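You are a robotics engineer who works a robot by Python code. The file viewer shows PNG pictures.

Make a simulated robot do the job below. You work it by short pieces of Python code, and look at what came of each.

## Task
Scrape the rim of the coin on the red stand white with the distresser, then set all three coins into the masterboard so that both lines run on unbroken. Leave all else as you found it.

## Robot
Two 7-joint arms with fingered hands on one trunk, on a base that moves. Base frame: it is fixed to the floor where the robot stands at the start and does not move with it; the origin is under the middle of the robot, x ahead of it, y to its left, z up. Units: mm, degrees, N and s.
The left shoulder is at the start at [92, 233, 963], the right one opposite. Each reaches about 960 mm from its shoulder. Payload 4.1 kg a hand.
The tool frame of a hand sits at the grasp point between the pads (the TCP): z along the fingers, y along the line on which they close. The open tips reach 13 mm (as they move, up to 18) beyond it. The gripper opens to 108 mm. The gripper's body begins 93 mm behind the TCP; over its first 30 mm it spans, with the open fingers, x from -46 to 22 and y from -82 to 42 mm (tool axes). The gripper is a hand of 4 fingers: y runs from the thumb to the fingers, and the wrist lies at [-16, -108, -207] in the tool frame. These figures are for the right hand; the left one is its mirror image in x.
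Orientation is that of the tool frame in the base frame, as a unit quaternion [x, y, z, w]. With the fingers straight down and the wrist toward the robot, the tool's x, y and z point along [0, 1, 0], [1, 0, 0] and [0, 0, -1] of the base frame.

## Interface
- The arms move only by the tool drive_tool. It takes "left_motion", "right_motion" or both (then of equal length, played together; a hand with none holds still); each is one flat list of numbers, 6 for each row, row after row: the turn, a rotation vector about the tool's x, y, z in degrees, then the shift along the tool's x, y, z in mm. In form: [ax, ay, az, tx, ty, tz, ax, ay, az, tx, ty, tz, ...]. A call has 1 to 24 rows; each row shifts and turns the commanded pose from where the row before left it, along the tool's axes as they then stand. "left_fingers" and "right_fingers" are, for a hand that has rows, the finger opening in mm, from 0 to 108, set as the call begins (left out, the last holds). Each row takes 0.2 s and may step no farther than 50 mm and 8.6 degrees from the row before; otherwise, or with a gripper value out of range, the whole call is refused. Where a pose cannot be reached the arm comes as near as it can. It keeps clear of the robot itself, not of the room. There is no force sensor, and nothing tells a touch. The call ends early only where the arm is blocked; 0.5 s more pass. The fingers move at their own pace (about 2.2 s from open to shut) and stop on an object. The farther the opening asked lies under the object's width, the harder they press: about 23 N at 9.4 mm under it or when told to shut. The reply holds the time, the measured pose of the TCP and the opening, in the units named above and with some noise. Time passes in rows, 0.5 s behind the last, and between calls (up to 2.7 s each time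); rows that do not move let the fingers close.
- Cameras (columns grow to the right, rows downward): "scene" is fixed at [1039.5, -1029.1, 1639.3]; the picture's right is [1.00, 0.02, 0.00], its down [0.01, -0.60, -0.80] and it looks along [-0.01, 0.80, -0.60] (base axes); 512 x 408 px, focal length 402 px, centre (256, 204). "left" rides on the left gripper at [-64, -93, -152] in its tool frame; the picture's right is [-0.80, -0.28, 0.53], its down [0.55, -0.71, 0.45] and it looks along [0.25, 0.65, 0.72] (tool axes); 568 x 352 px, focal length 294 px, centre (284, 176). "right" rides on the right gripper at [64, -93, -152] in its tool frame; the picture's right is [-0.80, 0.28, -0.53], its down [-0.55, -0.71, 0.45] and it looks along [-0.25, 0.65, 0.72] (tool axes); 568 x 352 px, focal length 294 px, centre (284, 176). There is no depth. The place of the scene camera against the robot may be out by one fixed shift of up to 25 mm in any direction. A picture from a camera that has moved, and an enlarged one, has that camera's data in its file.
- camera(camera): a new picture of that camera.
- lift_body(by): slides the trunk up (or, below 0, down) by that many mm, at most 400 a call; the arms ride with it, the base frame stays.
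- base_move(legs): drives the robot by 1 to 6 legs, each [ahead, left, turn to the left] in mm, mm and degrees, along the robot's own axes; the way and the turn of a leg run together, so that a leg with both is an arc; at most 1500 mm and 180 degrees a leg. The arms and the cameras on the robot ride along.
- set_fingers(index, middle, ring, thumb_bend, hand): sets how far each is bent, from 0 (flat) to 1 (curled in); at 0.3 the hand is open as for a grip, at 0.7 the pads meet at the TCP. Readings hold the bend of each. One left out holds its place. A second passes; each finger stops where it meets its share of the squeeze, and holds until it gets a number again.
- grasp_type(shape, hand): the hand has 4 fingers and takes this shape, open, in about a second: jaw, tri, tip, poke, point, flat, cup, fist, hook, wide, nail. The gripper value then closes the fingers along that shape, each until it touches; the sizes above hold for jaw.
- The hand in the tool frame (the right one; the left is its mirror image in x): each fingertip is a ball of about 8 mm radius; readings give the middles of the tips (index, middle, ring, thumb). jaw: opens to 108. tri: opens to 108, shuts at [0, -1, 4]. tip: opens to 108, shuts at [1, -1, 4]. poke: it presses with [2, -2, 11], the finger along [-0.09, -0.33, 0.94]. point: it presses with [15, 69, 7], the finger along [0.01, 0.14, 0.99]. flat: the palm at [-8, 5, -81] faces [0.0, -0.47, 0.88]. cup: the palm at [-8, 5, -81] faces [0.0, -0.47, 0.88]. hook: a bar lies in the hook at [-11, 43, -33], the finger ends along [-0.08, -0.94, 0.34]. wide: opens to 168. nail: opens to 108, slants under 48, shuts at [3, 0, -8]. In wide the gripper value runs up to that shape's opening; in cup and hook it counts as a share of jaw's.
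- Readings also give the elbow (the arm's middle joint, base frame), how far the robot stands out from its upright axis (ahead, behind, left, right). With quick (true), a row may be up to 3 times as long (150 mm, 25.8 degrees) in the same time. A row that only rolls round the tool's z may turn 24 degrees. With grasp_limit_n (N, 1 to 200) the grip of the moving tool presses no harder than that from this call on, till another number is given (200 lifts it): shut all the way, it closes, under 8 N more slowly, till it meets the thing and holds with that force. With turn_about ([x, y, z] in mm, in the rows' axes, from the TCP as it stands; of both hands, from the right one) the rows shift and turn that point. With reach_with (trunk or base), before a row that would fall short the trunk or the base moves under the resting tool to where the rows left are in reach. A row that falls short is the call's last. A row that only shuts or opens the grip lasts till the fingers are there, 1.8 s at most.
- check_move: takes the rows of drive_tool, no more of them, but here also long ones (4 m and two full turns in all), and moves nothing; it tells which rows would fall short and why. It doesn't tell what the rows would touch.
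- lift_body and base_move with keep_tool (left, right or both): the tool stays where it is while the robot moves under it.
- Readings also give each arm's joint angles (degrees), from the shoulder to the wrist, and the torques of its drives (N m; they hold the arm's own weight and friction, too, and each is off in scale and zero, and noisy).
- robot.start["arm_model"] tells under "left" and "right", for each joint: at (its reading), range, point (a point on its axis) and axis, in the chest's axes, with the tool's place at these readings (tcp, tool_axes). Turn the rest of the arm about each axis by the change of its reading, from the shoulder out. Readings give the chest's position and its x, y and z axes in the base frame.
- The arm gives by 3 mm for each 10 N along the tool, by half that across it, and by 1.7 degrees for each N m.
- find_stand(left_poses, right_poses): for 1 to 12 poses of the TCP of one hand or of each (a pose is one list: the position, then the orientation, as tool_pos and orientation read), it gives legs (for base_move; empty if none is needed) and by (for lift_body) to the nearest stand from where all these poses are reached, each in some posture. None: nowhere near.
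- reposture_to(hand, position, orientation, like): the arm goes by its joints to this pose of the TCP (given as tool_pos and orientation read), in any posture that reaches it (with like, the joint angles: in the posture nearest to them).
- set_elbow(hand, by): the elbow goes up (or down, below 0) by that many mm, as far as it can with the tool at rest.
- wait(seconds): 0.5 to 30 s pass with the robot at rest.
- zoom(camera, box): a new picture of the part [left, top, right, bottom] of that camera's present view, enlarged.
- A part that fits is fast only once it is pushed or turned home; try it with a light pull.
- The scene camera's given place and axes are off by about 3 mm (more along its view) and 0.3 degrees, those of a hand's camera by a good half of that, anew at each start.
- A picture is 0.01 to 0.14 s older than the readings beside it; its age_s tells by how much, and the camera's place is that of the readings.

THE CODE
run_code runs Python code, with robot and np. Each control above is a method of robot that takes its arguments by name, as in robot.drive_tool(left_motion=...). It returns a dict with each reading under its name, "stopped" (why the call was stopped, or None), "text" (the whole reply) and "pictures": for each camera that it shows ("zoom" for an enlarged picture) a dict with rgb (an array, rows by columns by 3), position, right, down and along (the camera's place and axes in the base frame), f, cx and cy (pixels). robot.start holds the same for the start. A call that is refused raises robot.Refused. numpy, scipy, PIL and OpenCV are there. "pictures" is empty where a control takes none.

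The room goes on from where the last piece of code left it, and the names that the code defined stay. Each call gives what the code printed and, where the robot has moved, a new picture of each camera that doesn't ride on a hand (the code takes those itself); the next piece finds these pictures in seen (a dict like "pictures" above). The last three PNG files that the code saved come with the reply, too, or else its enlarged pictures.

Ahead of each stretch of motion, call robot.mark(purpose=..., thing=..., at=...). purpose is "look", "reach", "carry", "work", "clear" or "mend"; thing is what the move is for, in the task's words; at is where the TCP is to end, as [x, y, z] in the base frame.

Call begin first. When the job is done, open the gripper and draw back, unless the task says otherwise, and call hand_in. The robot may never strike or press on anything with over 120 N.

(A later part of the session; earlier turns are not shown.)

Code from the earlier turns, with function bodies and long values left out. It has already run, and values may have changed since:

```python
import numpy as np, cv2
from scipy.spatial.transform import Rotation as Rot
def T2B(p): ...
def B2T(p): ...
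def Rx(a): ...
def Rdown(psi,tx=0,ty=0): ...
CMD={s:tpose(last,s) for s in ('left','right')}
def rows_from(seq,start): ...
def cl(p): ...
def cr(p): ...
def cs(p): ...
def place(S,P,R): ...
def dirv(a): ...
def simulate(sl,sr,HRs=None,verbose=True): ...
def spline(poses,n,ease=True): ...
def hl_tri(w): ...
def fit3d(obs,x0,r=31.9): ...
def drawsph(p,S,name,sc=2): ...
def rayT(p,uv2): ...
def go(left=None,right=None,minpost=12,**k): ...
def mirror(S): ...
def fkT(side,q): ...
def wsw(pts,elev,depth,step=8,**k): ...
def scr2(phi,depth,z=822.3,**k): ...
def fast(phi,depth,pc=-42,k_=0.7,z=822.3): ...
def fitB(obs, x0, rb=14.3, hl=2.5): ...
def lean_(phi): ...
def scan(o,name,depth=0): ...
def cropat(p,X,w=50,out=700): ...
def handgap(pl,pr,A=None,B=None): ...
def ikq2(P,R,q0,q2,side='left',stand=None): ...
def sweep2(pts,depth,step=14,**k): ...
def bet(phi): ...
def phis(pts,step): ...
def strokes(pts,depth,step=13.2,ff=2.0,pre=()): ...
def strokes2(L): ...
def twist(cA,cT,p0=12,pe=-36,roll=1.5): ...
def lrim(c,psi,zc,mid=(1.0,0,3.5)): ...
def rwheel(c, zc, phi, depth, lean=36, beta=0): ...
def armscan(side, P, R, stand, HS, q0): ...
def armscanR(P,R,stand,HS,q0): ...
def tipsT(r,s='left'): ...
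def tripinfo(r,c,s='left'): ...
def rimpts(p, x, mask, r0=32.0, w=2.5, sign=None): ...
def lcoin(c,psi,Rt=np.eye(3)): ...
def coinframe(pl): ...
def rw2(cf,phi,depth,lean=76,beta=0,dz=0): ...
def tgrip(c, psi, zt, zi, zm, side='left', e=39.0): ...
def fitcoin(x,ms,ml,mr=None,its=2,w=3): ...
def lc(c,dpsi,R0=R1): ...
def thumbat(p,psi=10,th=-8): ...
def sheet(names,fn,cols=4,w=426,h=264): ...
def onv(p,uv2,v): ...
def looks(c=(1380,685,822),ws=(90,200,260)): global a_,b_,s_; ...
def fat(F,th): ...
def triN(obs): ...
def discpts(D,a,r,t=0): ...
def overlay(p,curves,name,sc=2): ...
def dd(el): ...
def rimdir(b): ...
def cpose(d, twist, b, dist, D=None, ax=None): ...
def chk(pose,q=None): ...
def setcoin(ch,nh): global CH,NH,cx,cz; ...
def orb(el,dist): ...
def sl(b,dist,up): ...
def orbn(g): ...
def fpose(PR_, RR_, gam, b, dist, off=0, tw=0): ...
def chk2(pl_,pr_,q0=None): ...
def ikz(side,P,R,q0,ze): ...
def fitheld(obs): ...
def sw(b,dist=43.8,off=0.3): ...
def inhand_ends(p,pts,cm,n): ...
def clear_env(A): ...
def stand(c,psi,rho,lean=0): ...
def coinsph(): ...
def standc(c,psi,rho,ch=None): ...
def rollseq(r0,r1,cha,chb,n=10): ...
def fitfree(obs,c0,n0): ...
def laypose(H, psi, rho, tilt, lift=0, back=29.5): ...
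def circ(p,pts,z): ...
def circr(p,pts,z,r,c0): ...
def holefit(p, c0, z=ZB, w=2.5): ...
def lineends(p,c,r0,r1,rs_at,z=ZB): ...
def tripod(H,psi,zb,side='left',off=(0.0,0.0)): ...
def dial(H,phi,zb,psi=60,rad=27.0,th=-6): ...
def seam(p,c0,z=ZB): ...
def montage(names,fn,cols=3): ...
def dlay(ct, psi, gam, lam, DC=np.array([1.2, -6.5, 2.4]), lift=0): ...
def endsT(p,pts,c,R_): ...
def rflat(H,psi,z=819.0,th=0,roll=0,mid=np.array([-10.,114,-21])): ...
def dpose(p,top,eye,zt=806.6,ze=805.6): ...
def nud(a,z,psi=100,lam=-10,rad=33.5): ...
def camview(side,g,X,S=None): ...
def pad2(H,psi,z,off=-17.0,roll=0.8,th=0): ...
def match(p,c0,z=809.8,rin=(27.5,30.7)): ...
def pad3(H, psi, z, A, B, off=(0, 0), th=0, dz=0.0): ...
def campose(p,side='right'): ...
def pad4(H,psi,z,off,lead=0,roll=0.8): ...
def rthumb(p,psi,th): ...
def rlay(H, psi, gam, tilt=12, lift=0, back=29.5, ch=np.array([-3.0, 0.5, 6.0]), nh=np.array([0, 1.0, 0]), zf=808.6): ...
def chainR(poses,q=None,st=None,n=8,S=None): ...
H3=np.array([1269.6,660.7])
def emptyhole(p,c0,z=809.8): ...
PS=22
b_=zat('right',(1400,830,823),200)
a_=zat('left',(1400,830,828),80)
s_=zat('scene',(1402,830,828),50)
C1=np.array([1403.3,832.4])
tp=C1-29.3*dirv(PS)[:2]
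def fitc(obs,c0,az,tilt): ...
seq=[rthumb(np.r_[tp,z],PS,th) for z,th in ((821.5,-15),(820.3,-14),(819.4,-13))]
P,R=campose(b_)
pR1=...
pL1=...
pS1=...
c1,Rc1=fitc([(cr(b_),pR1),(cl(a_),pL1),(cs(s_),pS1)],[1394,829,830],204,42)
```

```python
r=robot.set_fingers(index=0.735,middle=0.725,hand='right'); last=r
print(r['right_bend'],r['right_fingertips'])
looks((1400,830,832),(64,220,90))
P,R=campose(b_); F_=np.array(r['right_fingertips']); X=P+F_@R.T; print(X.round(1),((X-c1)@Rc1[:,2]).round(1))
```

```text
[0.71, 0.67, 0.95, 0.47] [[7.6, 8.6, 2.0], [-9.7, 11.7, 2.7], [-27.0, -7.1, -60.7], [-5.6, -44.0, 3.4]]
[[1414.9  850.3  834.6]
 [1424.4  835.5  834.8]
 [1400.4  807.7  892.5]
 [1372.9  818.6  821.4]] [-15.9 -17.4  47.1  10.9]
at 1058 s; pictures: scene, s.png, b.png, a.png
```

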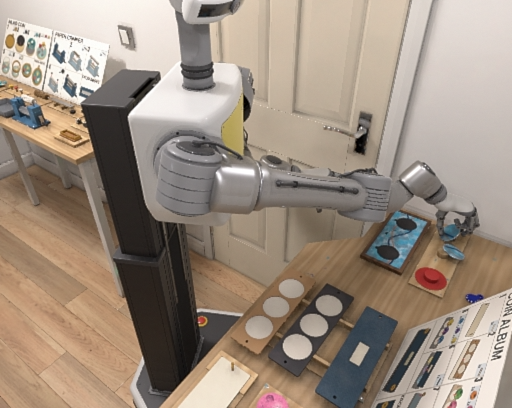

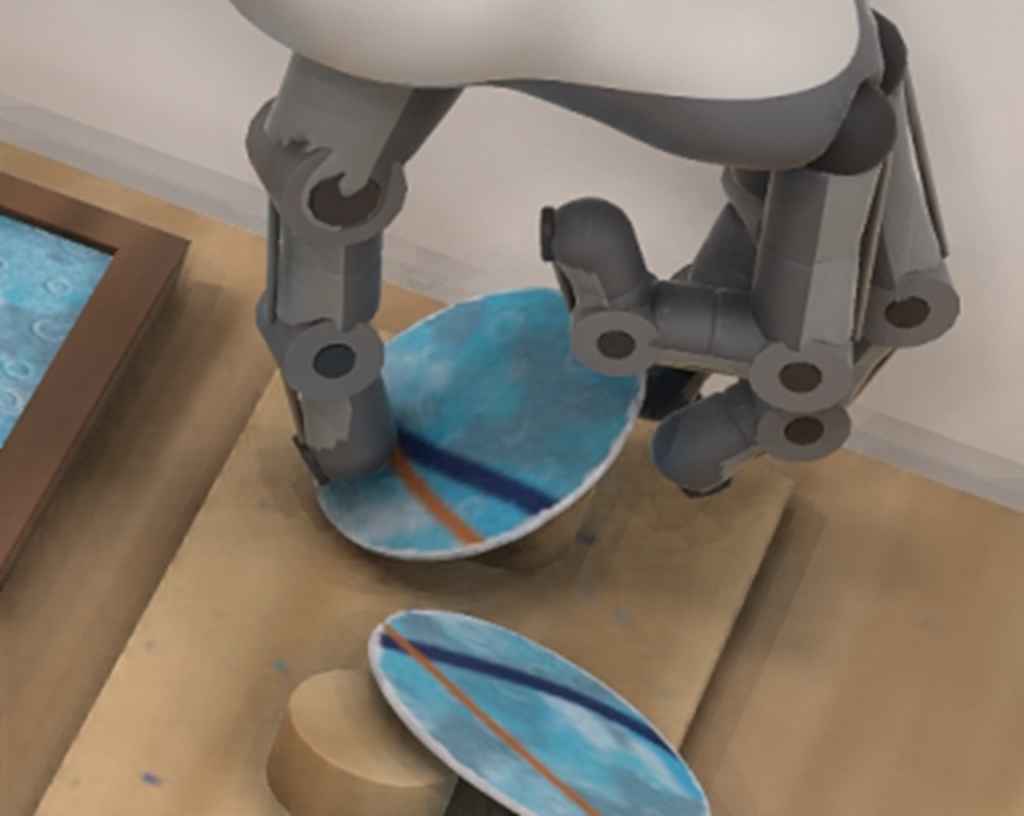

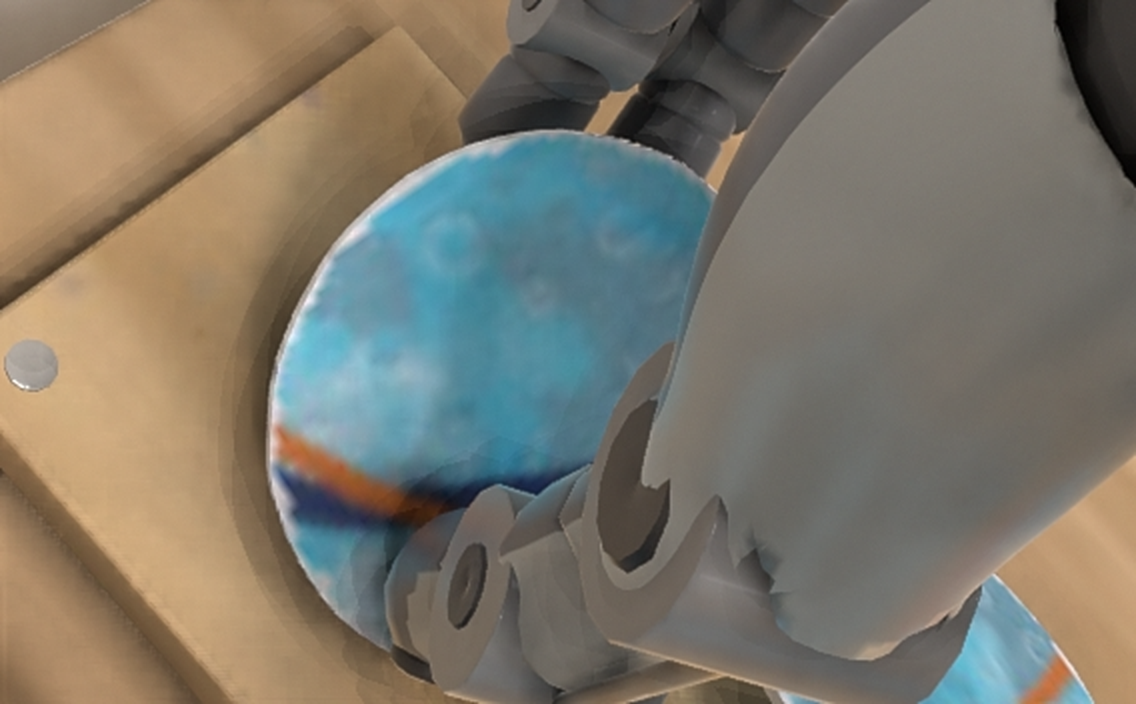

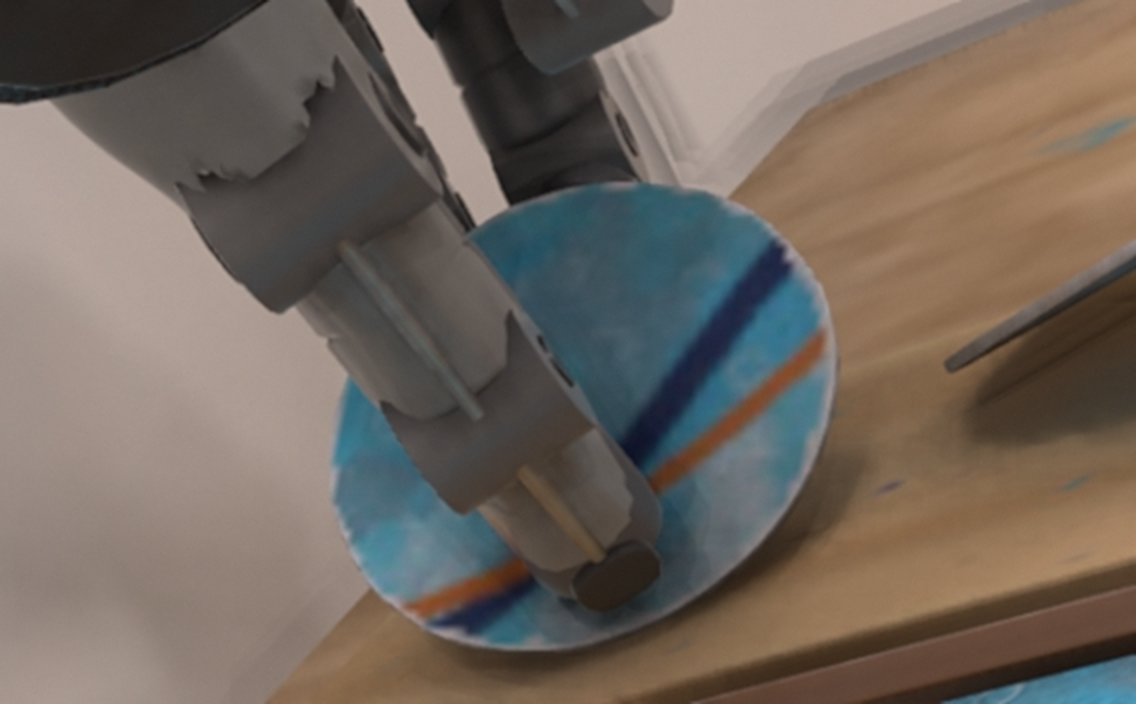

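```python
r=go(right=[CMD['right']],quiet=True); F_=np.array(r['right_fingertips']); print(F_,r['right_bend'])
looks((1400,830,832),(64,220,90)); P,R=campose(b_); X=P+F_@R.T; print(X.round(1),((X-c1)@Rc1[:,2]).round(1))
```

```text
right err [0.37 2.7  0.72] [-0.45 -0.33  0.17]
[[  6.5   0.5   0.1]
 [ -9.2   4.8   0. ]
 [-27.   -7.1 -60.7]
 [ -5.6 -44.    3.4]] [0.73, 0.72, 0.95, 0.51]
[[1407.6  846.1  834.6]
 [1417.4  833.2  835.9]
 [1400.4  807.7  892.5]
 [1372.9  818.6  821.4]] [-10.  -11.5  47.1  10.9]
at 1059 s; pictures: scene, s.png, b.png, a.png
```

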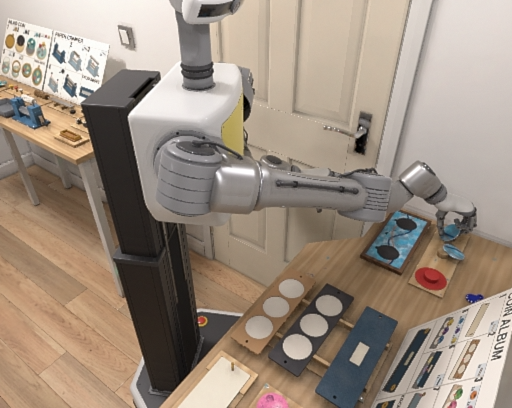

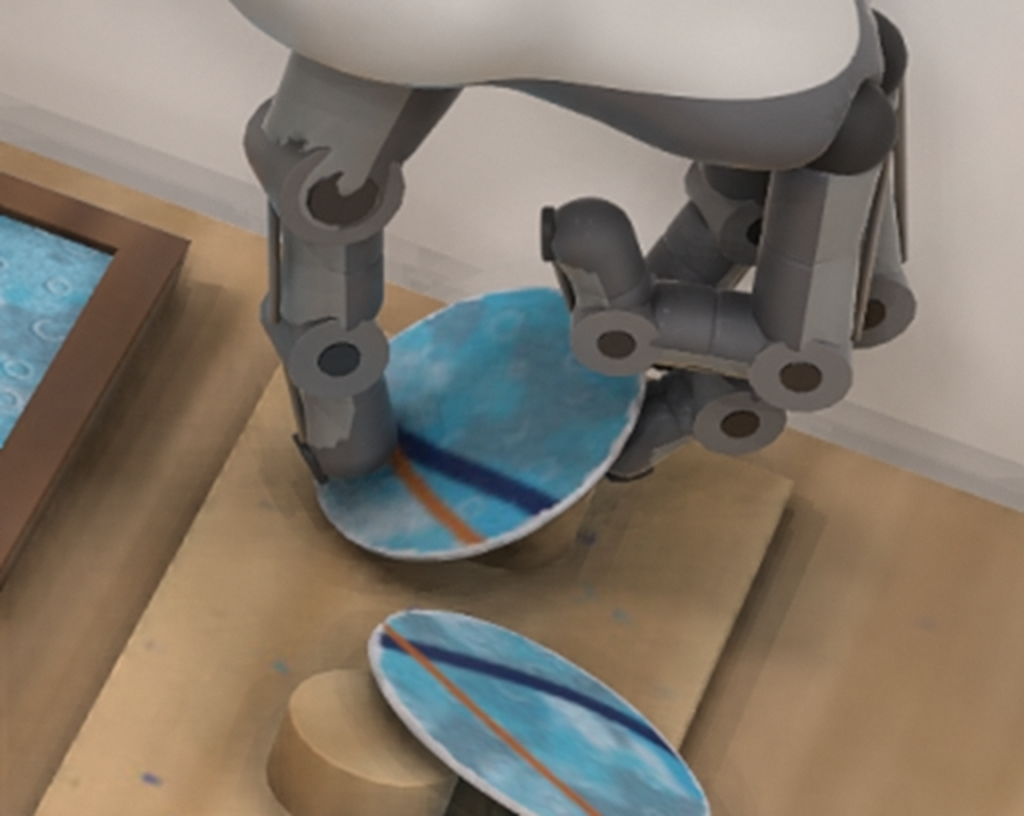

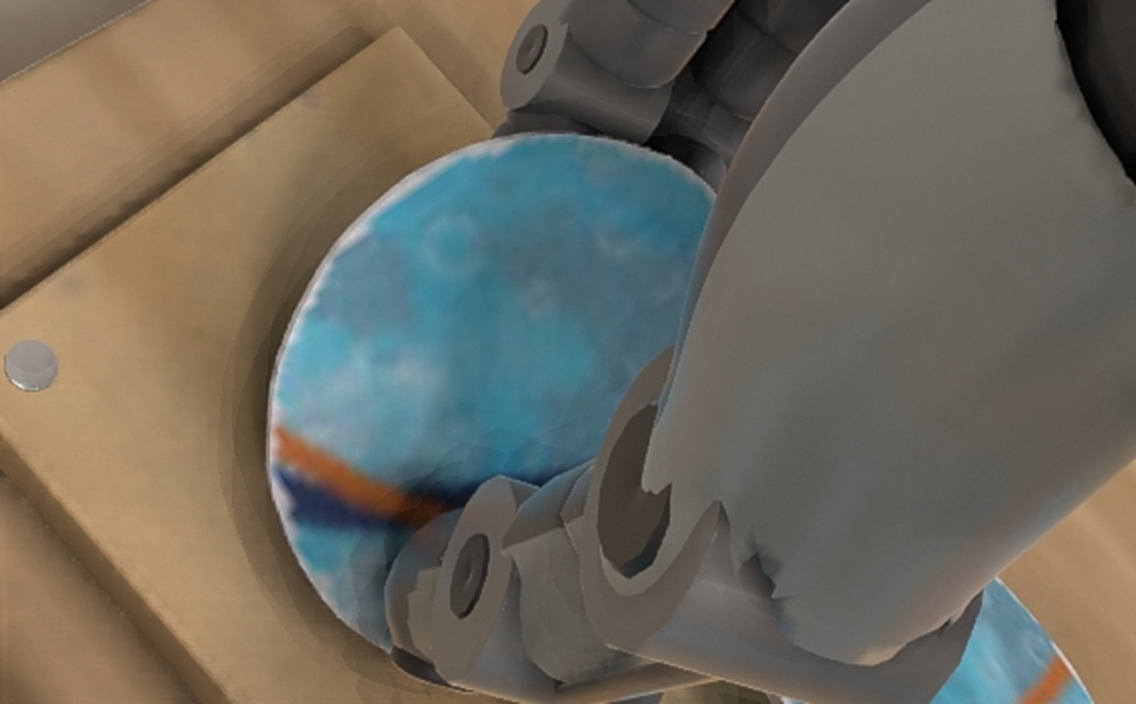

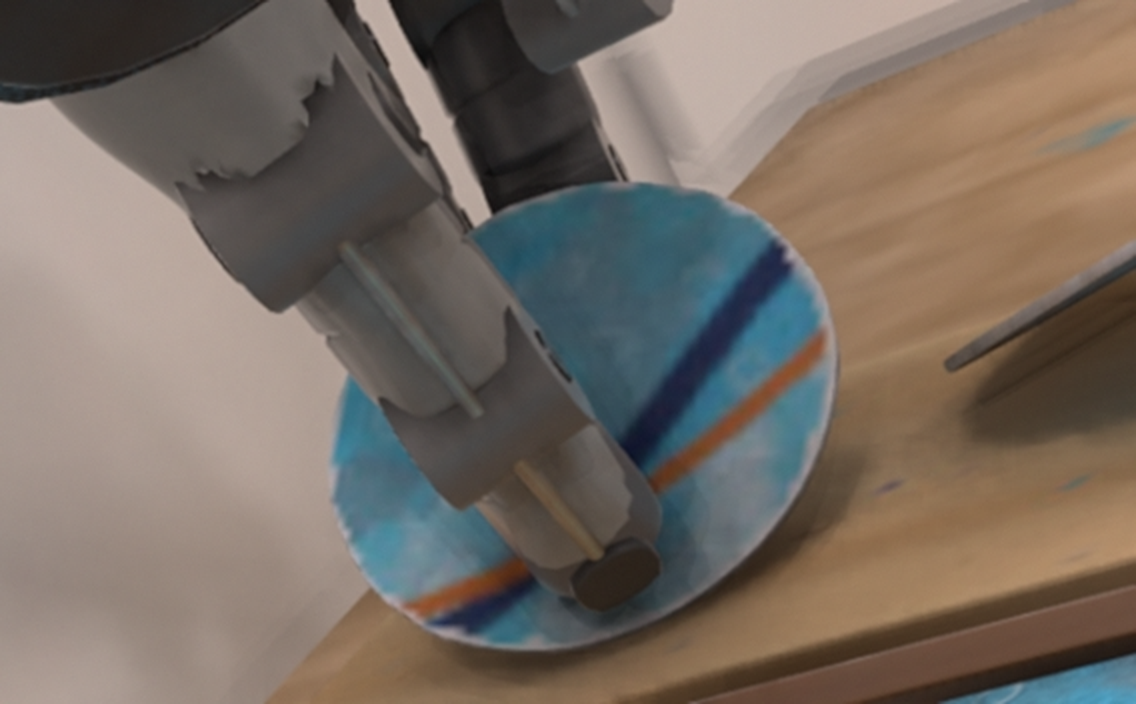

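```python
Fh=(F_[0]+F_[1])/2; P0,R0=CMD['right']; F0c=P0+R0@Fh; F0=P+R@Fh; L0=np.array([1374.0,820.0,805.0]); dL=dirv(24.8)
print('F now',round((F0-L0)@dL,1),round((F0-L0)[2],1),round((F0-L0)@dirv(114.8),1))
def fat(d,h,th,lat=1.0,ps=PS): R_=Rdown(ps)@Rx(th); return F0c+(L0+d*dL+[0,0,h]+lat*dirv(114.8)-F0)-R_@Fh,R_
way=[CMD['right'],fat(38.6,35.6,-11.5),fat(32,39.2,-9),fat(23,38.8,-5.5),fat(15.5,36.5,-2)]
seq=spline(way,10)
robot.mark(purpose='reach',thing='coin on the far brown stand',at=list(T2B(seq[-1][0])))
r=go(right=seq); F_=np.array(r['right_fingertips']); print(F_,r['right_bend'])
looks((1385,825,836),(64,220,90)); P,R=campose(b_); X=P+F_@R.T; print(X.round(1))
```

```text
F now 43.2 30.3 1.7
least gap hands 118.0 right to wall/poster 40.0 237.0 right elbow z 1124.0
{'time': 1061.3, 'stopped': None}
left T [1068.6   707.86  877.6 ] psi 45.3 z [ 44.5  32.  -83.6] w 101.8 q [-14.  46. -55. 138. -57. -77.  88.] elbow [613. 752. 951.]
right T [1384.37  827.68  841.4 ] psi 21.7 z [  3.4   1.  -99.9] w 29.2 q [ 81.  -7. -97.  47.  48. -63.  96.] elbow [1247.  443. 1140.]
right err [-0.68  1.5   0.47] [-0.14 -0.12 -0.33]
[[  6.5   0.5   0.1]
 [ -9.2   4.8   0. ]
 [-27.   -7.1 -60.7]
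 [ -5.6 -44.    3.4]] [0.73, 0.72, 0.95, 0.52]
[[1383.8  834.2  841.8]
 [1393.6  821.2  842.1]
 [1386.9  799.8  902.4]
 [1347.1  806.5  836.9]]
at 1061 s; pictures: scene, s.png, b.png, a.png
```

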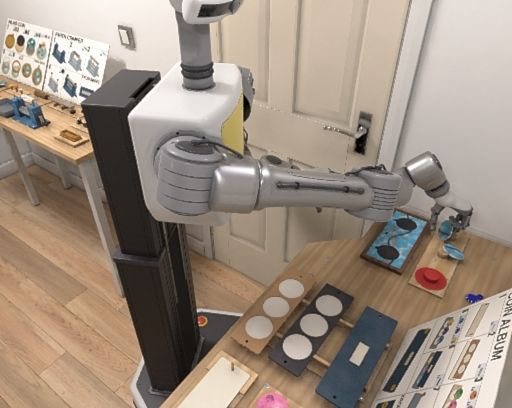

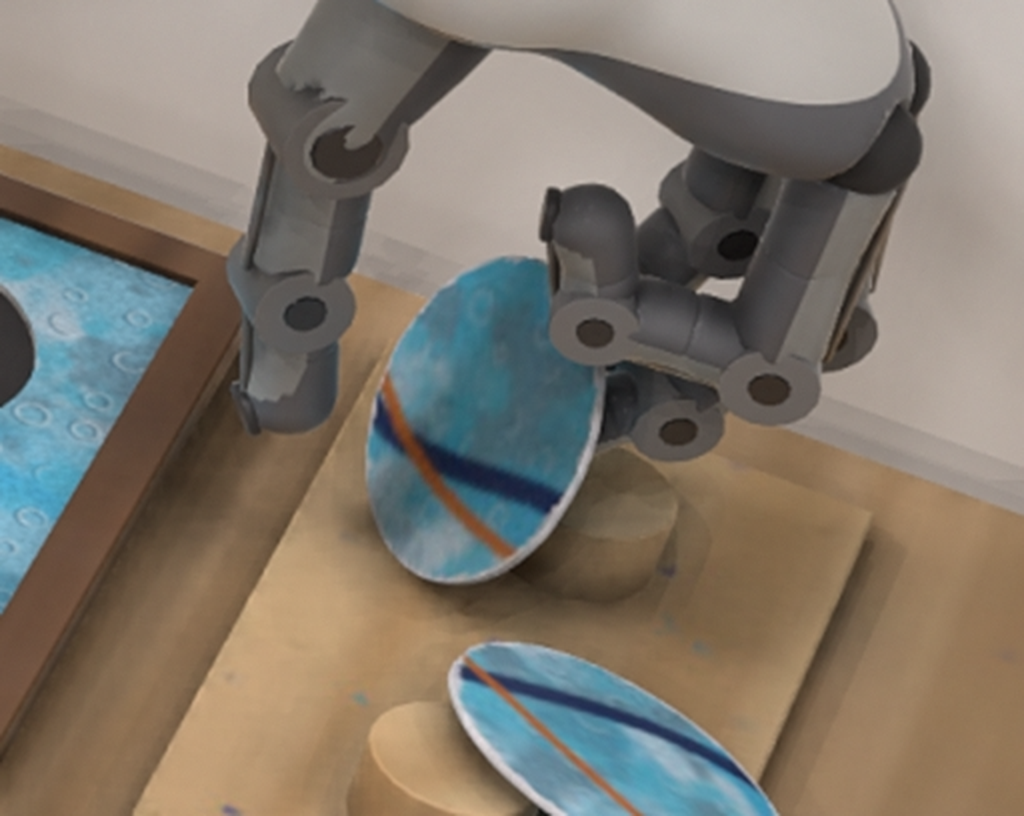

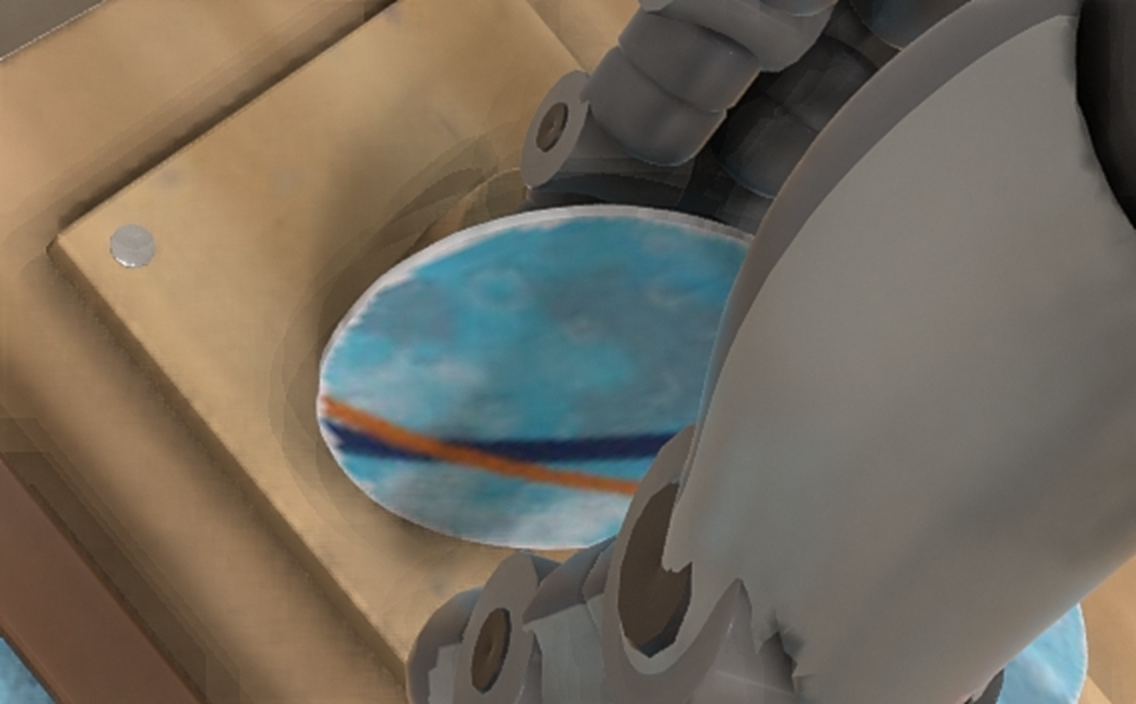

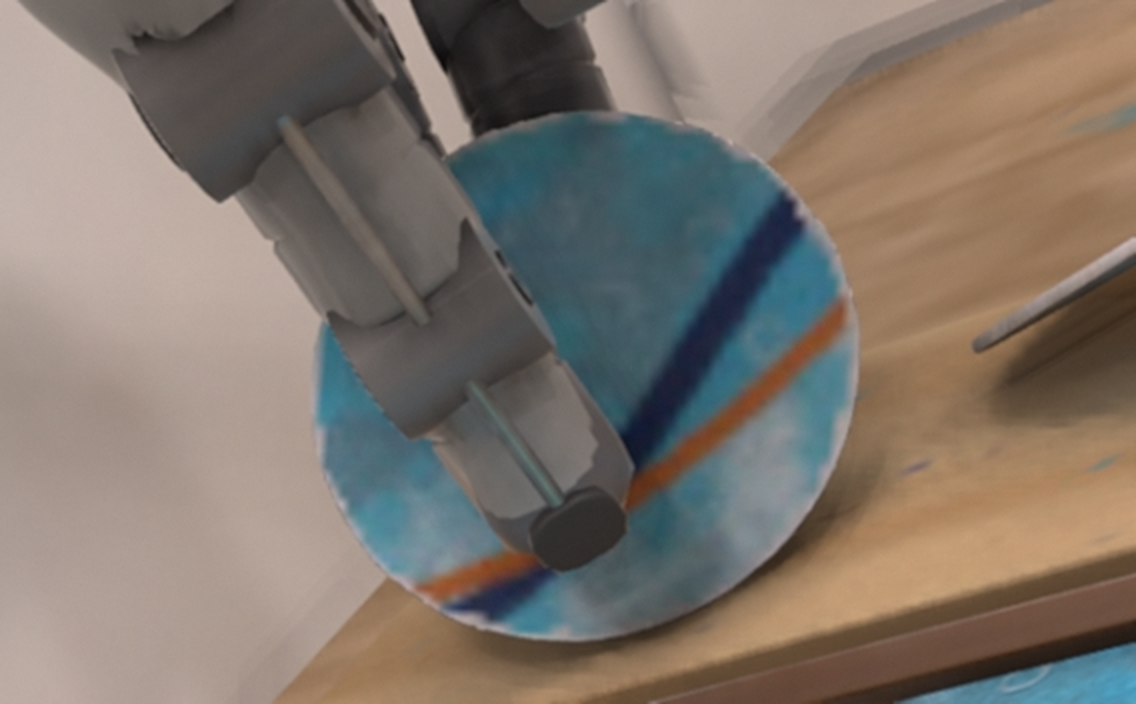

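```python
pR1=[(321,400),(335,345),(380,292),(450,248),(530,220),(600,214),(680,223),(745,245),(330,455),(365,498),(430,532),(500,546),(570,548)]
pL1=[(314,400),(317,350),(450,153),(510,124),(590,110),(680,122),(760,162),(820,228),(853,310),(856,390),(830,475),(775,553),(700,607),(620,635),(540,637),(460,616),(385,560),(335,485)]
pS1=[(366,460),(378,390),(410,325),(460,275),(510,256),(597,400),(580,465),(545,527),(495,570),(450,580),(405,565),(377,522)]
c1,Rc1=fitc([(cr(b_),pR1),(cl(a_),pL1),(cs(s_),pS1)],[1378,822,837],210,78)
print('in hand',(R.T@(c1-P)).round(1),(R.T@Rc1[:,2]).round(2))
```

```text
centre [1380.26  821.58  835.51] normal [-0.79 -0.53  0.31] tilt 71.9 res 2.43 low [1371.99  816.04  805.1 ] high [1388.53  827.12  865.92]
falls toward 214.1
in hand [-3.9 -7.7  6.1] [-0.2  -0.92 -0.34]
at 1061 s; pictures: none, as the robot has not moved
```

```python
P0,R0=CMD['right']; yy=dirv(PS); xx=dirv(PS+90)
seq=[(P0-yy*d-xx*l,R0) for d,l in [(4,0.5),(8,1),(9.5,1.5),(10,2),(10.5,2),(11,2),(11.5,2)]]
r=go(right=seq,rf=7); F_=np.array(r['right_fingertips']); print(F_,r['right_bend'],r['right_gripper_width'])
looks((1378,822,836),(64,220,90))
```

```text
least gap hands 131.0 right to wall/poster 51.0 230.0 right elbow z 1138.0
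{'time': 1062.8, 'stopped': None}
left T [1068.72  707.69  877.6 ] psi 45.3 z [ 44.5  32.  -83.6] w 101.8 q [-14.  46. -55. 138. -57. -77.  88.] elbow [613. 752. 951.]
right T [1376.79  822.47  839.7 ] psi 21.8 z [  3.5   1.  -99.9] w 7.7 q [ 81.  -6. -97.  52.  46. -65.  98.] elbow [1259.  433. 1139.]
right err [ 1.65  2.46 -1.23] [-0.14 -0.12 -0.26]
[[  9.2  12.3   3.9]
 [-10.3  11.    4.3]
 [-27.4  -7.9 -59.7]
 [ -0.9 -12.2   2.9]] [0.68, 0.68, 0.95, 0.67] 7.7
at 1063 s; pictures: scene, s.png, b.png, a.png
```

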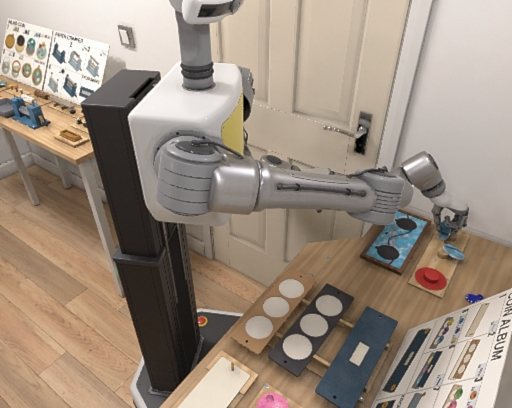

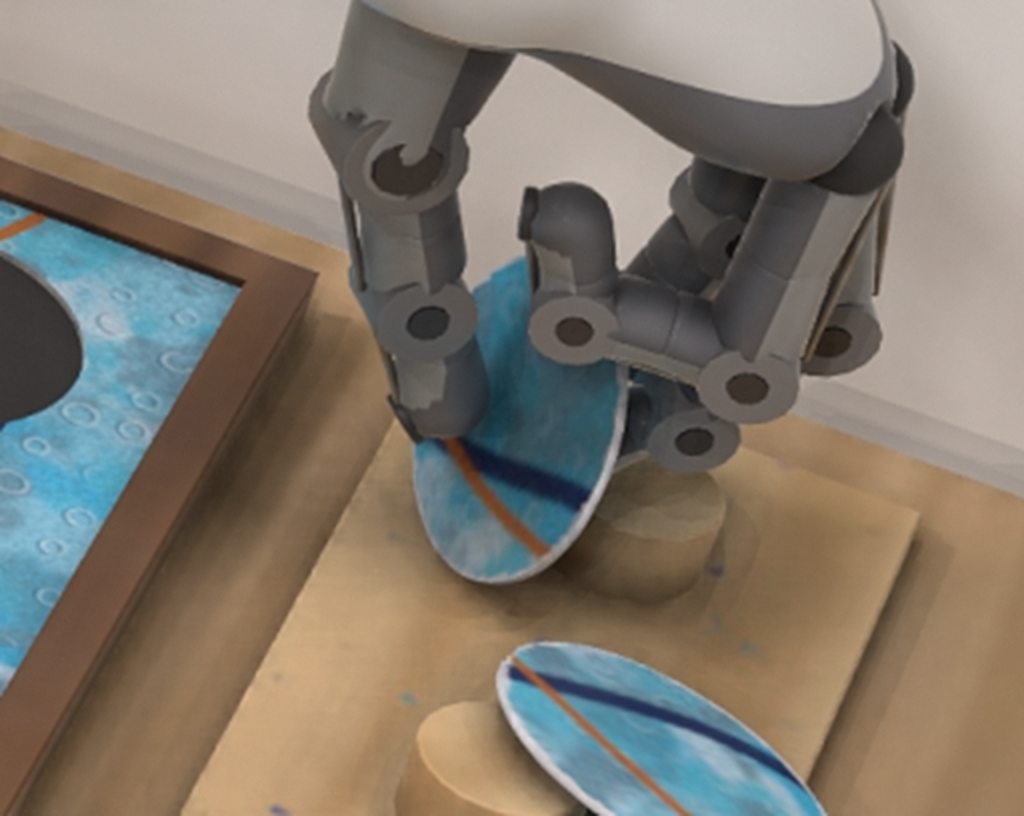

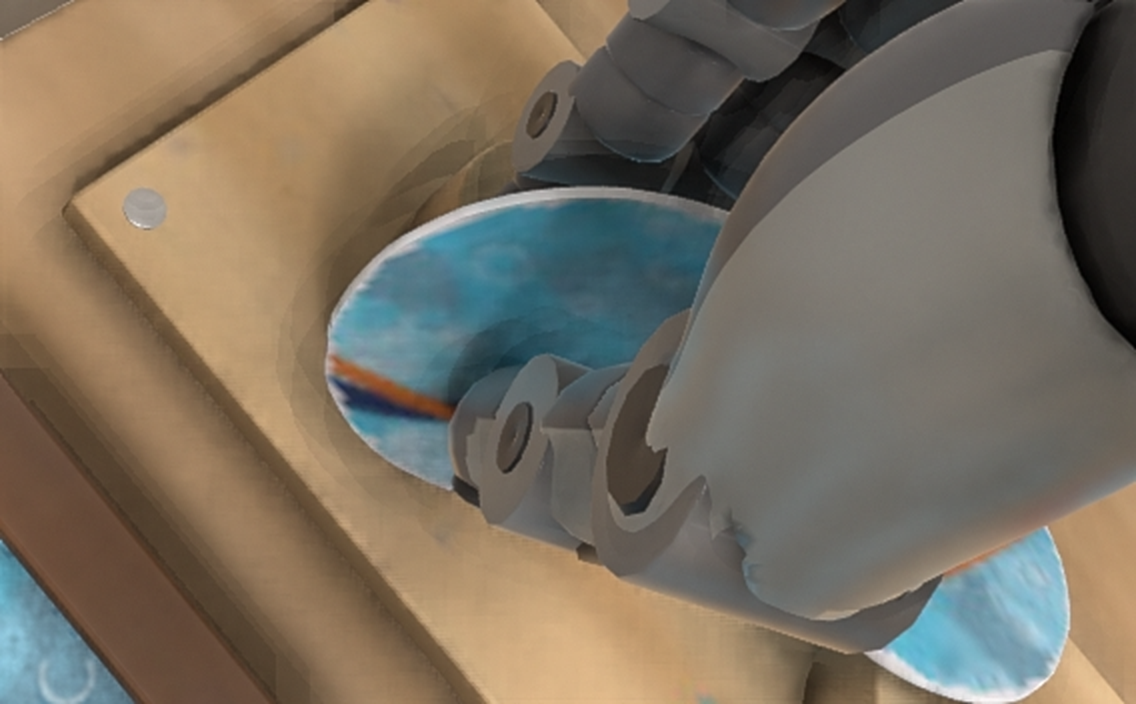

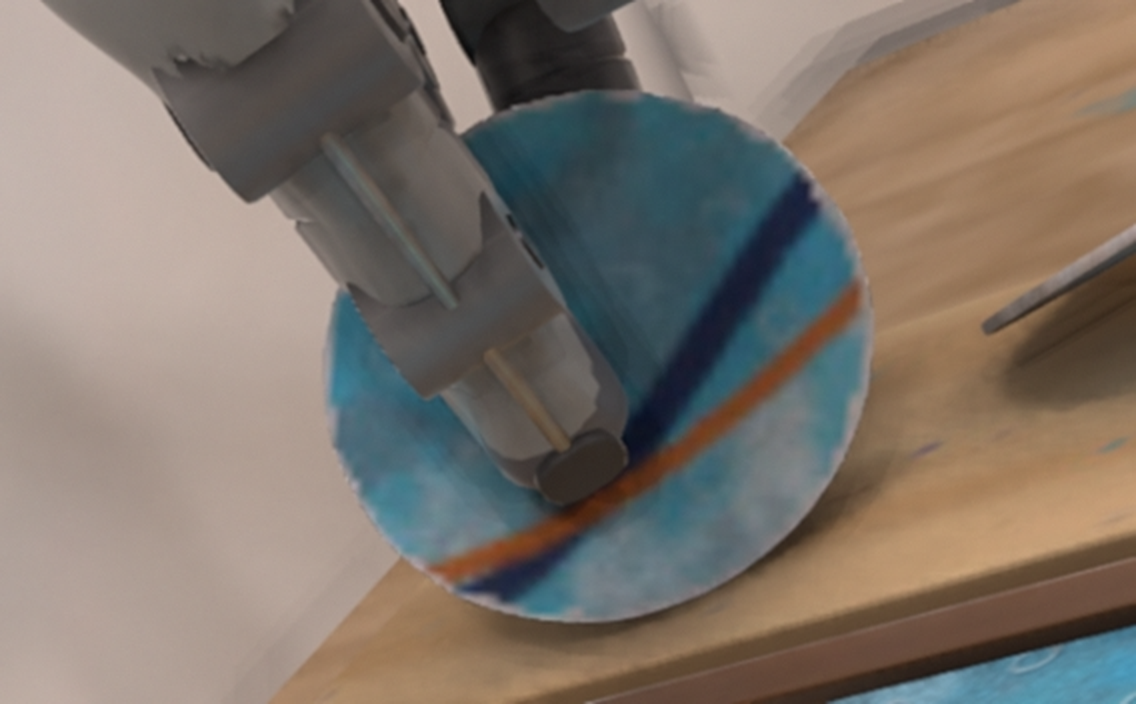

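```python
P0,R0=CMD['right']
seq=[(P0-yy*d+[0,0,h],R0) for d,h in [(1.5,0),(3,0.7),(3.5,2),(3.5,3),(3.5,7),(4,14),(5,23)]]
robot.mark(purpose='carry',thing='coin from the far brown stand, to the near hole of the masterboard',at=list(T2B(rlay(H3,162,15)[0])))
r=go(right=seq,rf=0); F_=np.array(r['right_fingertips']); print(F_,r['right_bend'],r['right_gripper_width'])
looks((1373,820,860),(64,220,90))
```

```text
least gap hands 129.0 right to wall/poster 56.0 228.0 right elbow z 1139.0
{'time': 1064.7, 'stopped': None}
left T [1068.66  707.78  877.6 ] psi 45.3 z [ 44.5  32.  -83.6] w 101.8 q [-14.  46. -55. 138. -57. -78.  88.] elbow [614. 754. 952.]
right T [1369.83  820.24  863.4 ] psi 21.8 z [  3.5   1.  -99.9] w 0.2 q [ 83.  -3. -96.  58.  48. -68. 100.] elbow [1272.  428. 1159.]
right err [-0.67  2.09 -0.53] [-0.14 -0.12 -0.26]
[[  6.5   6.1   4.2]
 [ -6.4   5.    3.3]
 [-26.6  -6.  -69.7]
 [  1.4  -5.6   2.7]] [0.7, 0.71, 1.0, 0.7] 0.2
at 1065 s; pictures: scene, s.png, b.png, a.png
```

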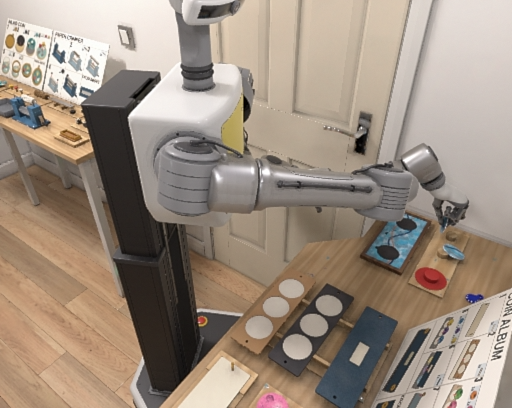

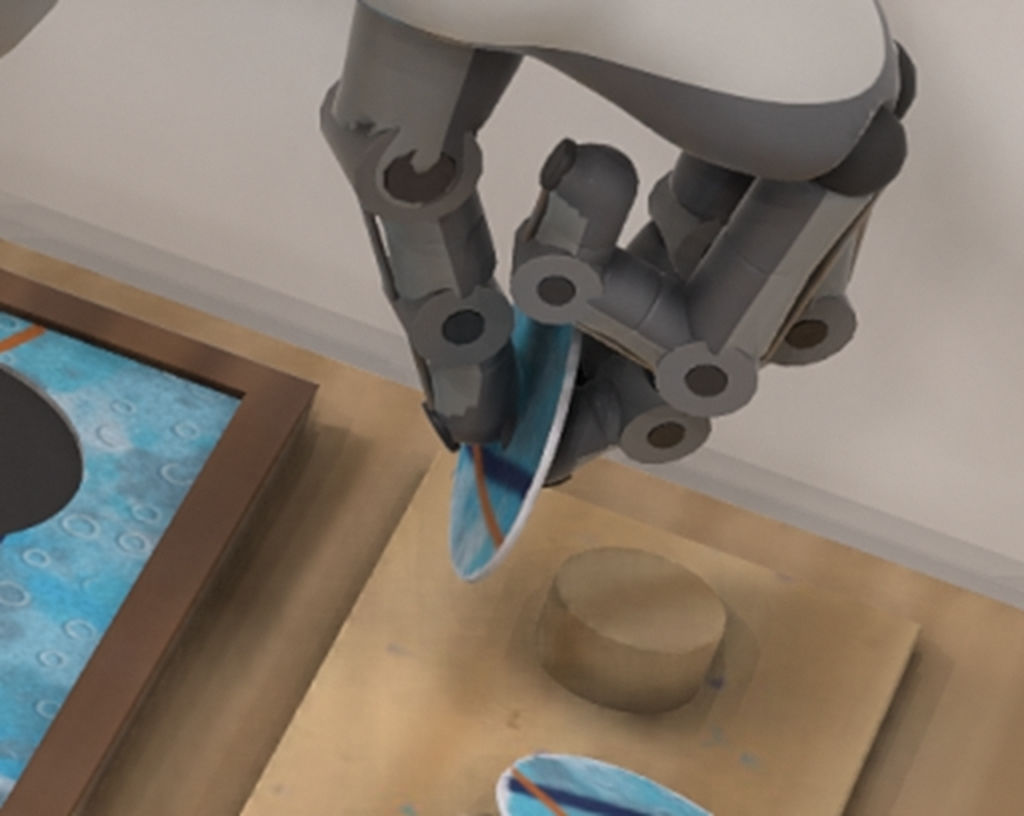

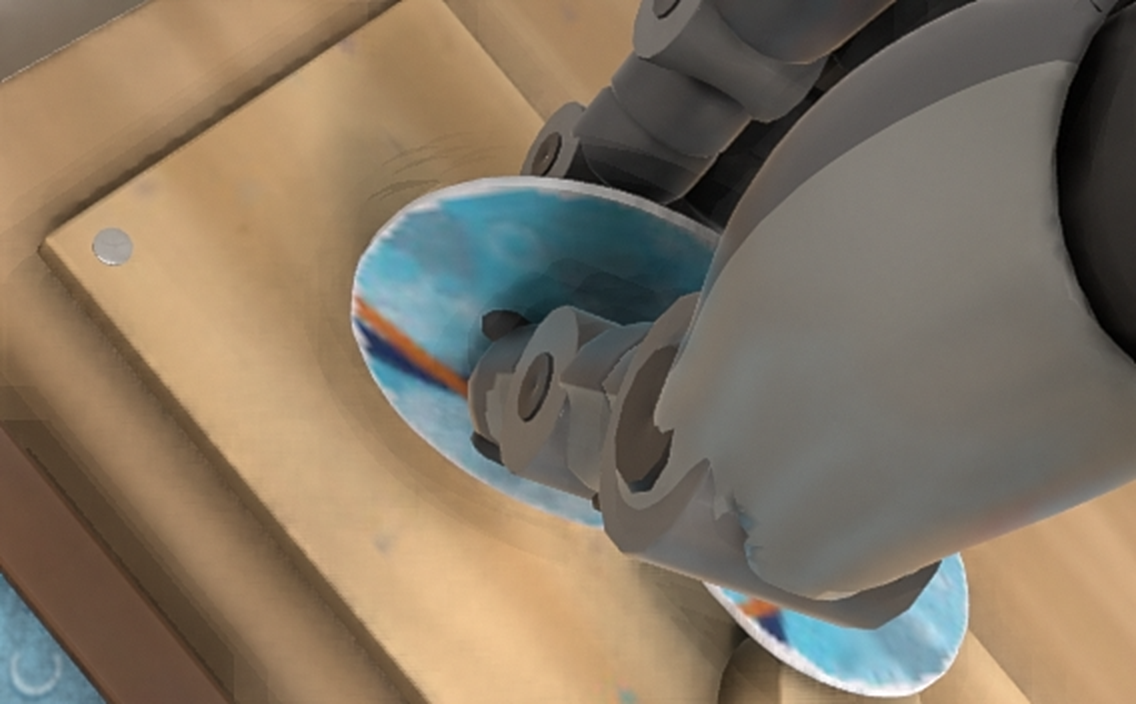

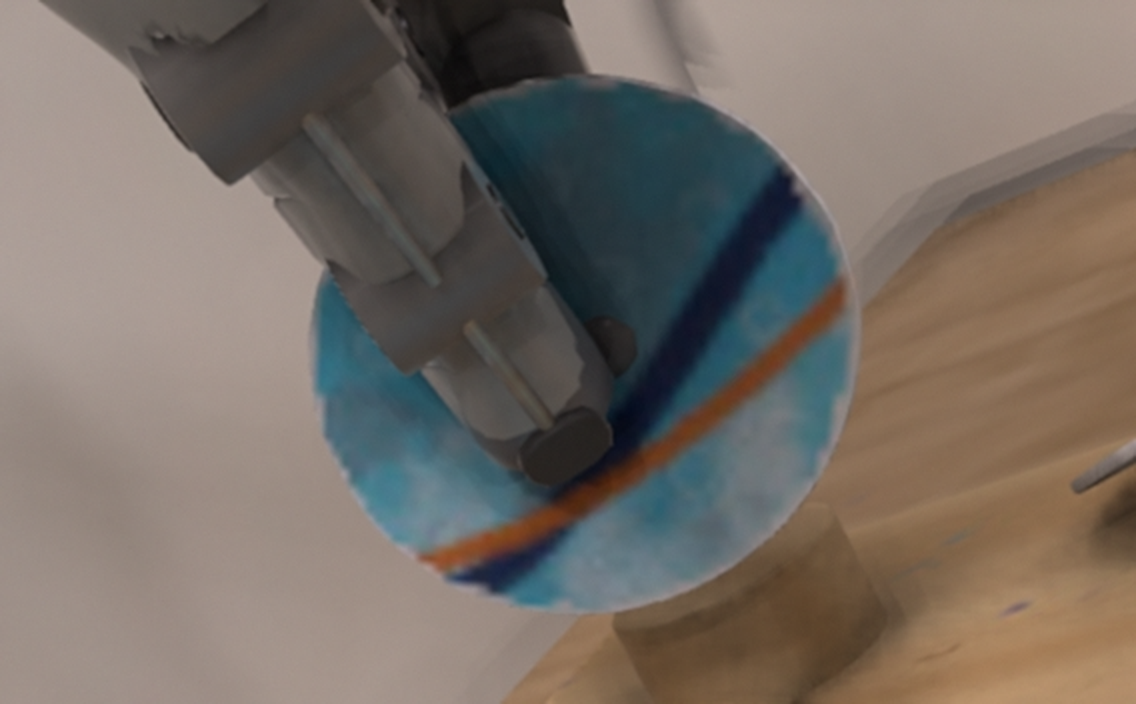

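```python
pR1=[(355,300),(362,258),(390,220),(440,194),(500,185),(570,191),(640,210),(710,244),(362,350),(392,408),(440,455),(510,497),(590,524)]
pL1=[(311,360),(317,295),(452,108),(510,85),(580,74),(660,85),(740,124),(805,188),(842,262),(852,340),(835,425),(790,505),(720,568),(640,603),(560,611),(480,593),(400,538),(340,455)]
pS1=[(452,530),(456,475),(572,330),(566,385),(550,450),(522,510),(492,558),(470,574),(456,560)]
c1,Rc1=fitc([(cr(b_),pR1),(cl(a_),pL1),(cs(s_),pS1)],[1369,819,858],202,88)
P,R=campose(b_); Pc,Rc_=CMD['right']; print('settled',(P-Pc).round(1),np.degrees(Rot.from_matrix(R@Rc_.T).as_rotvec()).round(2))
nT=Rc1[:,2]; cm=c1-0.8*nT; CHr=R.T@(cm-P); NHr=-(R.T@nT); print('in hand',CHr.round(1),NHr.round(3))
def endsH(p,pts,c,n,R):
    # angle of each point round the coin, seen on its face: 0 = hand -z (up), counter-clockwise positive
    o=B2T(p['position']); up=-R[:,2]; up=up-n*(up@n); up/=np.linalg.norm(up); lf=np.cross(n,up); out=[]
    for uv in pts:
        d=rayT(p,uv); X=o+d*((c-o)@n)/(d@n); out.append((round(float(np.degrees(np.arctan2((X-c)@lf,(X-c)@up))%360),1),round(float(np.linalg.norm(X-c)),1)))
    return out
eL=endsH(cl(a_),[(423,562),(845,290),(470,585),(795,178)],c1,nT,R); print(eL)
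print(endsH(cr(b_),[(355,302),(358,330)],c1,nT,R))
tg=np.array([302.6,82.6,314.3,106.8]); print('up must lie at',((tg-np.array([e[0] for e in eL]))%360).round(1))
```

```text
centre [1370.95  817.78  861.59] normal [-0.96 -0.27  0.07] tilt 86.3 res 1.62 low [1368.95  817.19  829.65] high [1372.95  818.37  893.52]
falls toward 196.0
settled [-0.4  1.4 -0.8] [-0.17 -0.27 -0.12]
in hand [-2.   0.9  1.7] [-0.1   0.99  0.1 ]
[(119.3, 31.8), (256.1, 30.6), (130.8, 31.5), (282.3, 30.7)]
[(120.9, 30.2), (131.2, 30.4)]
up must lie at [183.3 186.5 183.5 184.5]
at 1065 s; pictures: none, as the robot has not moved
```

```python
for obs in ([(cr(b_),pR1),(cs(s_),pS1)],[(cr(b_),pR1)],[(cr(b_),pR1),(cl(a_),pL1)]):
    c_,R__=fitc(obs,c1,196,86); print('   in hand',(R.T@(c_-0.8*R__[:,2]-P)).round(1),(-(R.T@R__[:,2])).round(3))
drawsph(cl(a_),[np.r_[P+R@[2.5,-6.5,4.5],8.7]],'a.png')
```

```text
centre [1370.57  816.69  863.73] normal [-0.95 -0.3   0.07] tilt 86.1 res 0.91 low [1368.46  816.1   831.81] high [1372.67  817.29  895.66]
falls toward 197.6
   in hand [-2.8  0.2 -0.5] [-0.07  0.99  0.11]
centre [1377.29  816.44  853.41] normal [-0.96 -0.26  0.1 ] tilt 84.0 res 0.36 low [1374.05  815.6   821.58] high [1380.52  817.28  885.23]
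falls toward 195.3
   in hand [-5.6  5.9 10.1] [-0.11  0.98  0.14]
centre [1370.05  817.45  861.81] normal [-0.98 -0.21  0.04] tilt 87.9 res 1.35 low [1368.87  817.26  829.83] high [1371.23  817.64  893.78]
falls toward 192.4
   in hand [-2.  -0.1  1.4] [-0.17  0.98  0.08]
at 1065 s; pictures: a.png
```

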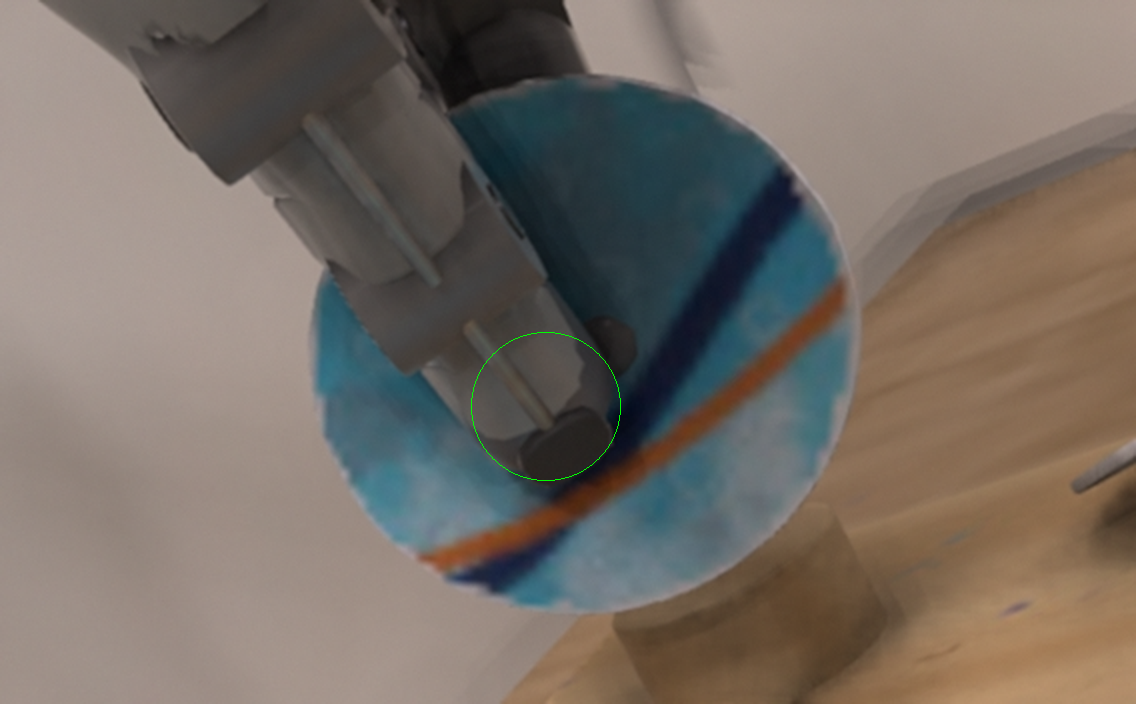

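```python
H3=np.array([1269.6,660.3]); CHr=np.array([-2.3,0.3,1.3]); NHl=np.array([0,0.995,0.10])
th_=np.radians(np.arange(0,360,20)); SRc=np.vstack([mirror(hl_tri(0)),np.c_[CHr+30*np.c_[np.cos(th_),0*th_,np.sin(th_)],np.full(len(th_),2.)]])
hov=rlay(H3,184.3,0,lift=12,ch=CHr,nh=NHl); lay=rlay(H3,184.3,0,ch=CHr,nh=NHl); P0,R0=CMD['right']
way=[CMD['right'],(np.array([1350,795,876.]),Rdown(42)),(np.array([1315,725,878.]),Rdown(105)@Rx(2)),(np.array([1296,672,866.]),Rdown(168)@Rx(5)),hov]
seq=spline(way,24); print(max(np.degrees(Rot.from_matrix(p[1].T@q[1]).magnitude()) for p,q in zip([CMD['right']]+seq,seq)))
HR20=SRc; o=simulate([CMD['left']],seq+[lay],HR20); print([round(clear_env(place(HR20,*a))) for a in seq])
ck=robot.check_move(right_motion=rows_from(seq[1::2]+[lay],CMD['right'])); print(ck['text'][:600])
```

```text
8.526002761007918
hands, Lwall, Lposter, Rwall, Rposter, eL, eR, Lelbow v,z, Relbow z, q6L, q6R
[[ 143  104  415   69  225    0    0  755  950 1162  -77  -66]
 [ 147  104  415   72  218    0    0  755  950 1167  -77  -65]
 [ 142  104  415   76  212    0    0  755  950 1173  -77  -63]
 [ 138  104  415   80  207    0    0  755  950 1178  -77  -60]
 [ 133  104  415   85  202    0    0  755  950 1182  -77  -56]
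 [ 131  104  415   92  196    0    0  755  950 1187  -77  -52]
 [ 133  104  415   99  191    0    0  755  950 1194  -77  -47]
 [ 139  104  415  107  186    0    0  755  950 1202  -77  -42]
 [ 149  104  415  116  183    0    0  755  950 1212  -77  -37]
 [ 162  104  415  126  182    0    0  755  950 1227  -77  -31]
 [ 172  104  415  133  181    0    0  755  950 1244  -77  -25]
 [ 169  104  415  140  177    0    0  755  950 1250  -77  -24]
 [ 160  104  415  145  167    0    0  755  950 1237  -77  -29]
 [ 152  104  415  150  158    0    0  755  950 1222  -77  -35]
 [ 146  104  415  155  151    0    0  755  950 1210  -77  -41]
 [ 141  104  415  161  147    0    0  755  950 1200  -77  -48]
 [ 139  104  415  167  145    0    0  755  950 1193  -77  -53]
 [ 138  104  415  167  146    0    0  755  950 1188  -77  -59]
 [ 138  104  415  167  147    0    0  755  950 1184  -77  -63]
 [ 137  104  415  168  149    0    0  755  950 1182  -77  -68]
 [ 136  104  415  170  152    0    0  755  950 1180  -77  -71]
 [ 135  104  415  173  155    0    0  755  950 1178  -77  -74]
 [ 133  104  415  177  157    0    0  755  950 1176  -77  -76]
 [ 131  104  415  174  158    0    0  755  950 1174  -77  -77]
 [ 129  104  415  174  154    0    0  755  950 1167  -77  -77]]
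[13, 20, 28, 33, 33, 31, 31, 31, 31, 31, 32, 32, 32, 31, 30, 29, 27, 25, 23, 21, 19, 15, 11, 7]
every row is in reach
right fingertips at the last pose, as now bent (base frame): [[1432.0, -190.0, 837.0], [1440.0, -179.0, 838.0], [1453.0, -162.0, 911.0], [1445.0, -192.0, 840.0]]
at 1065 s; pictures: scene
```

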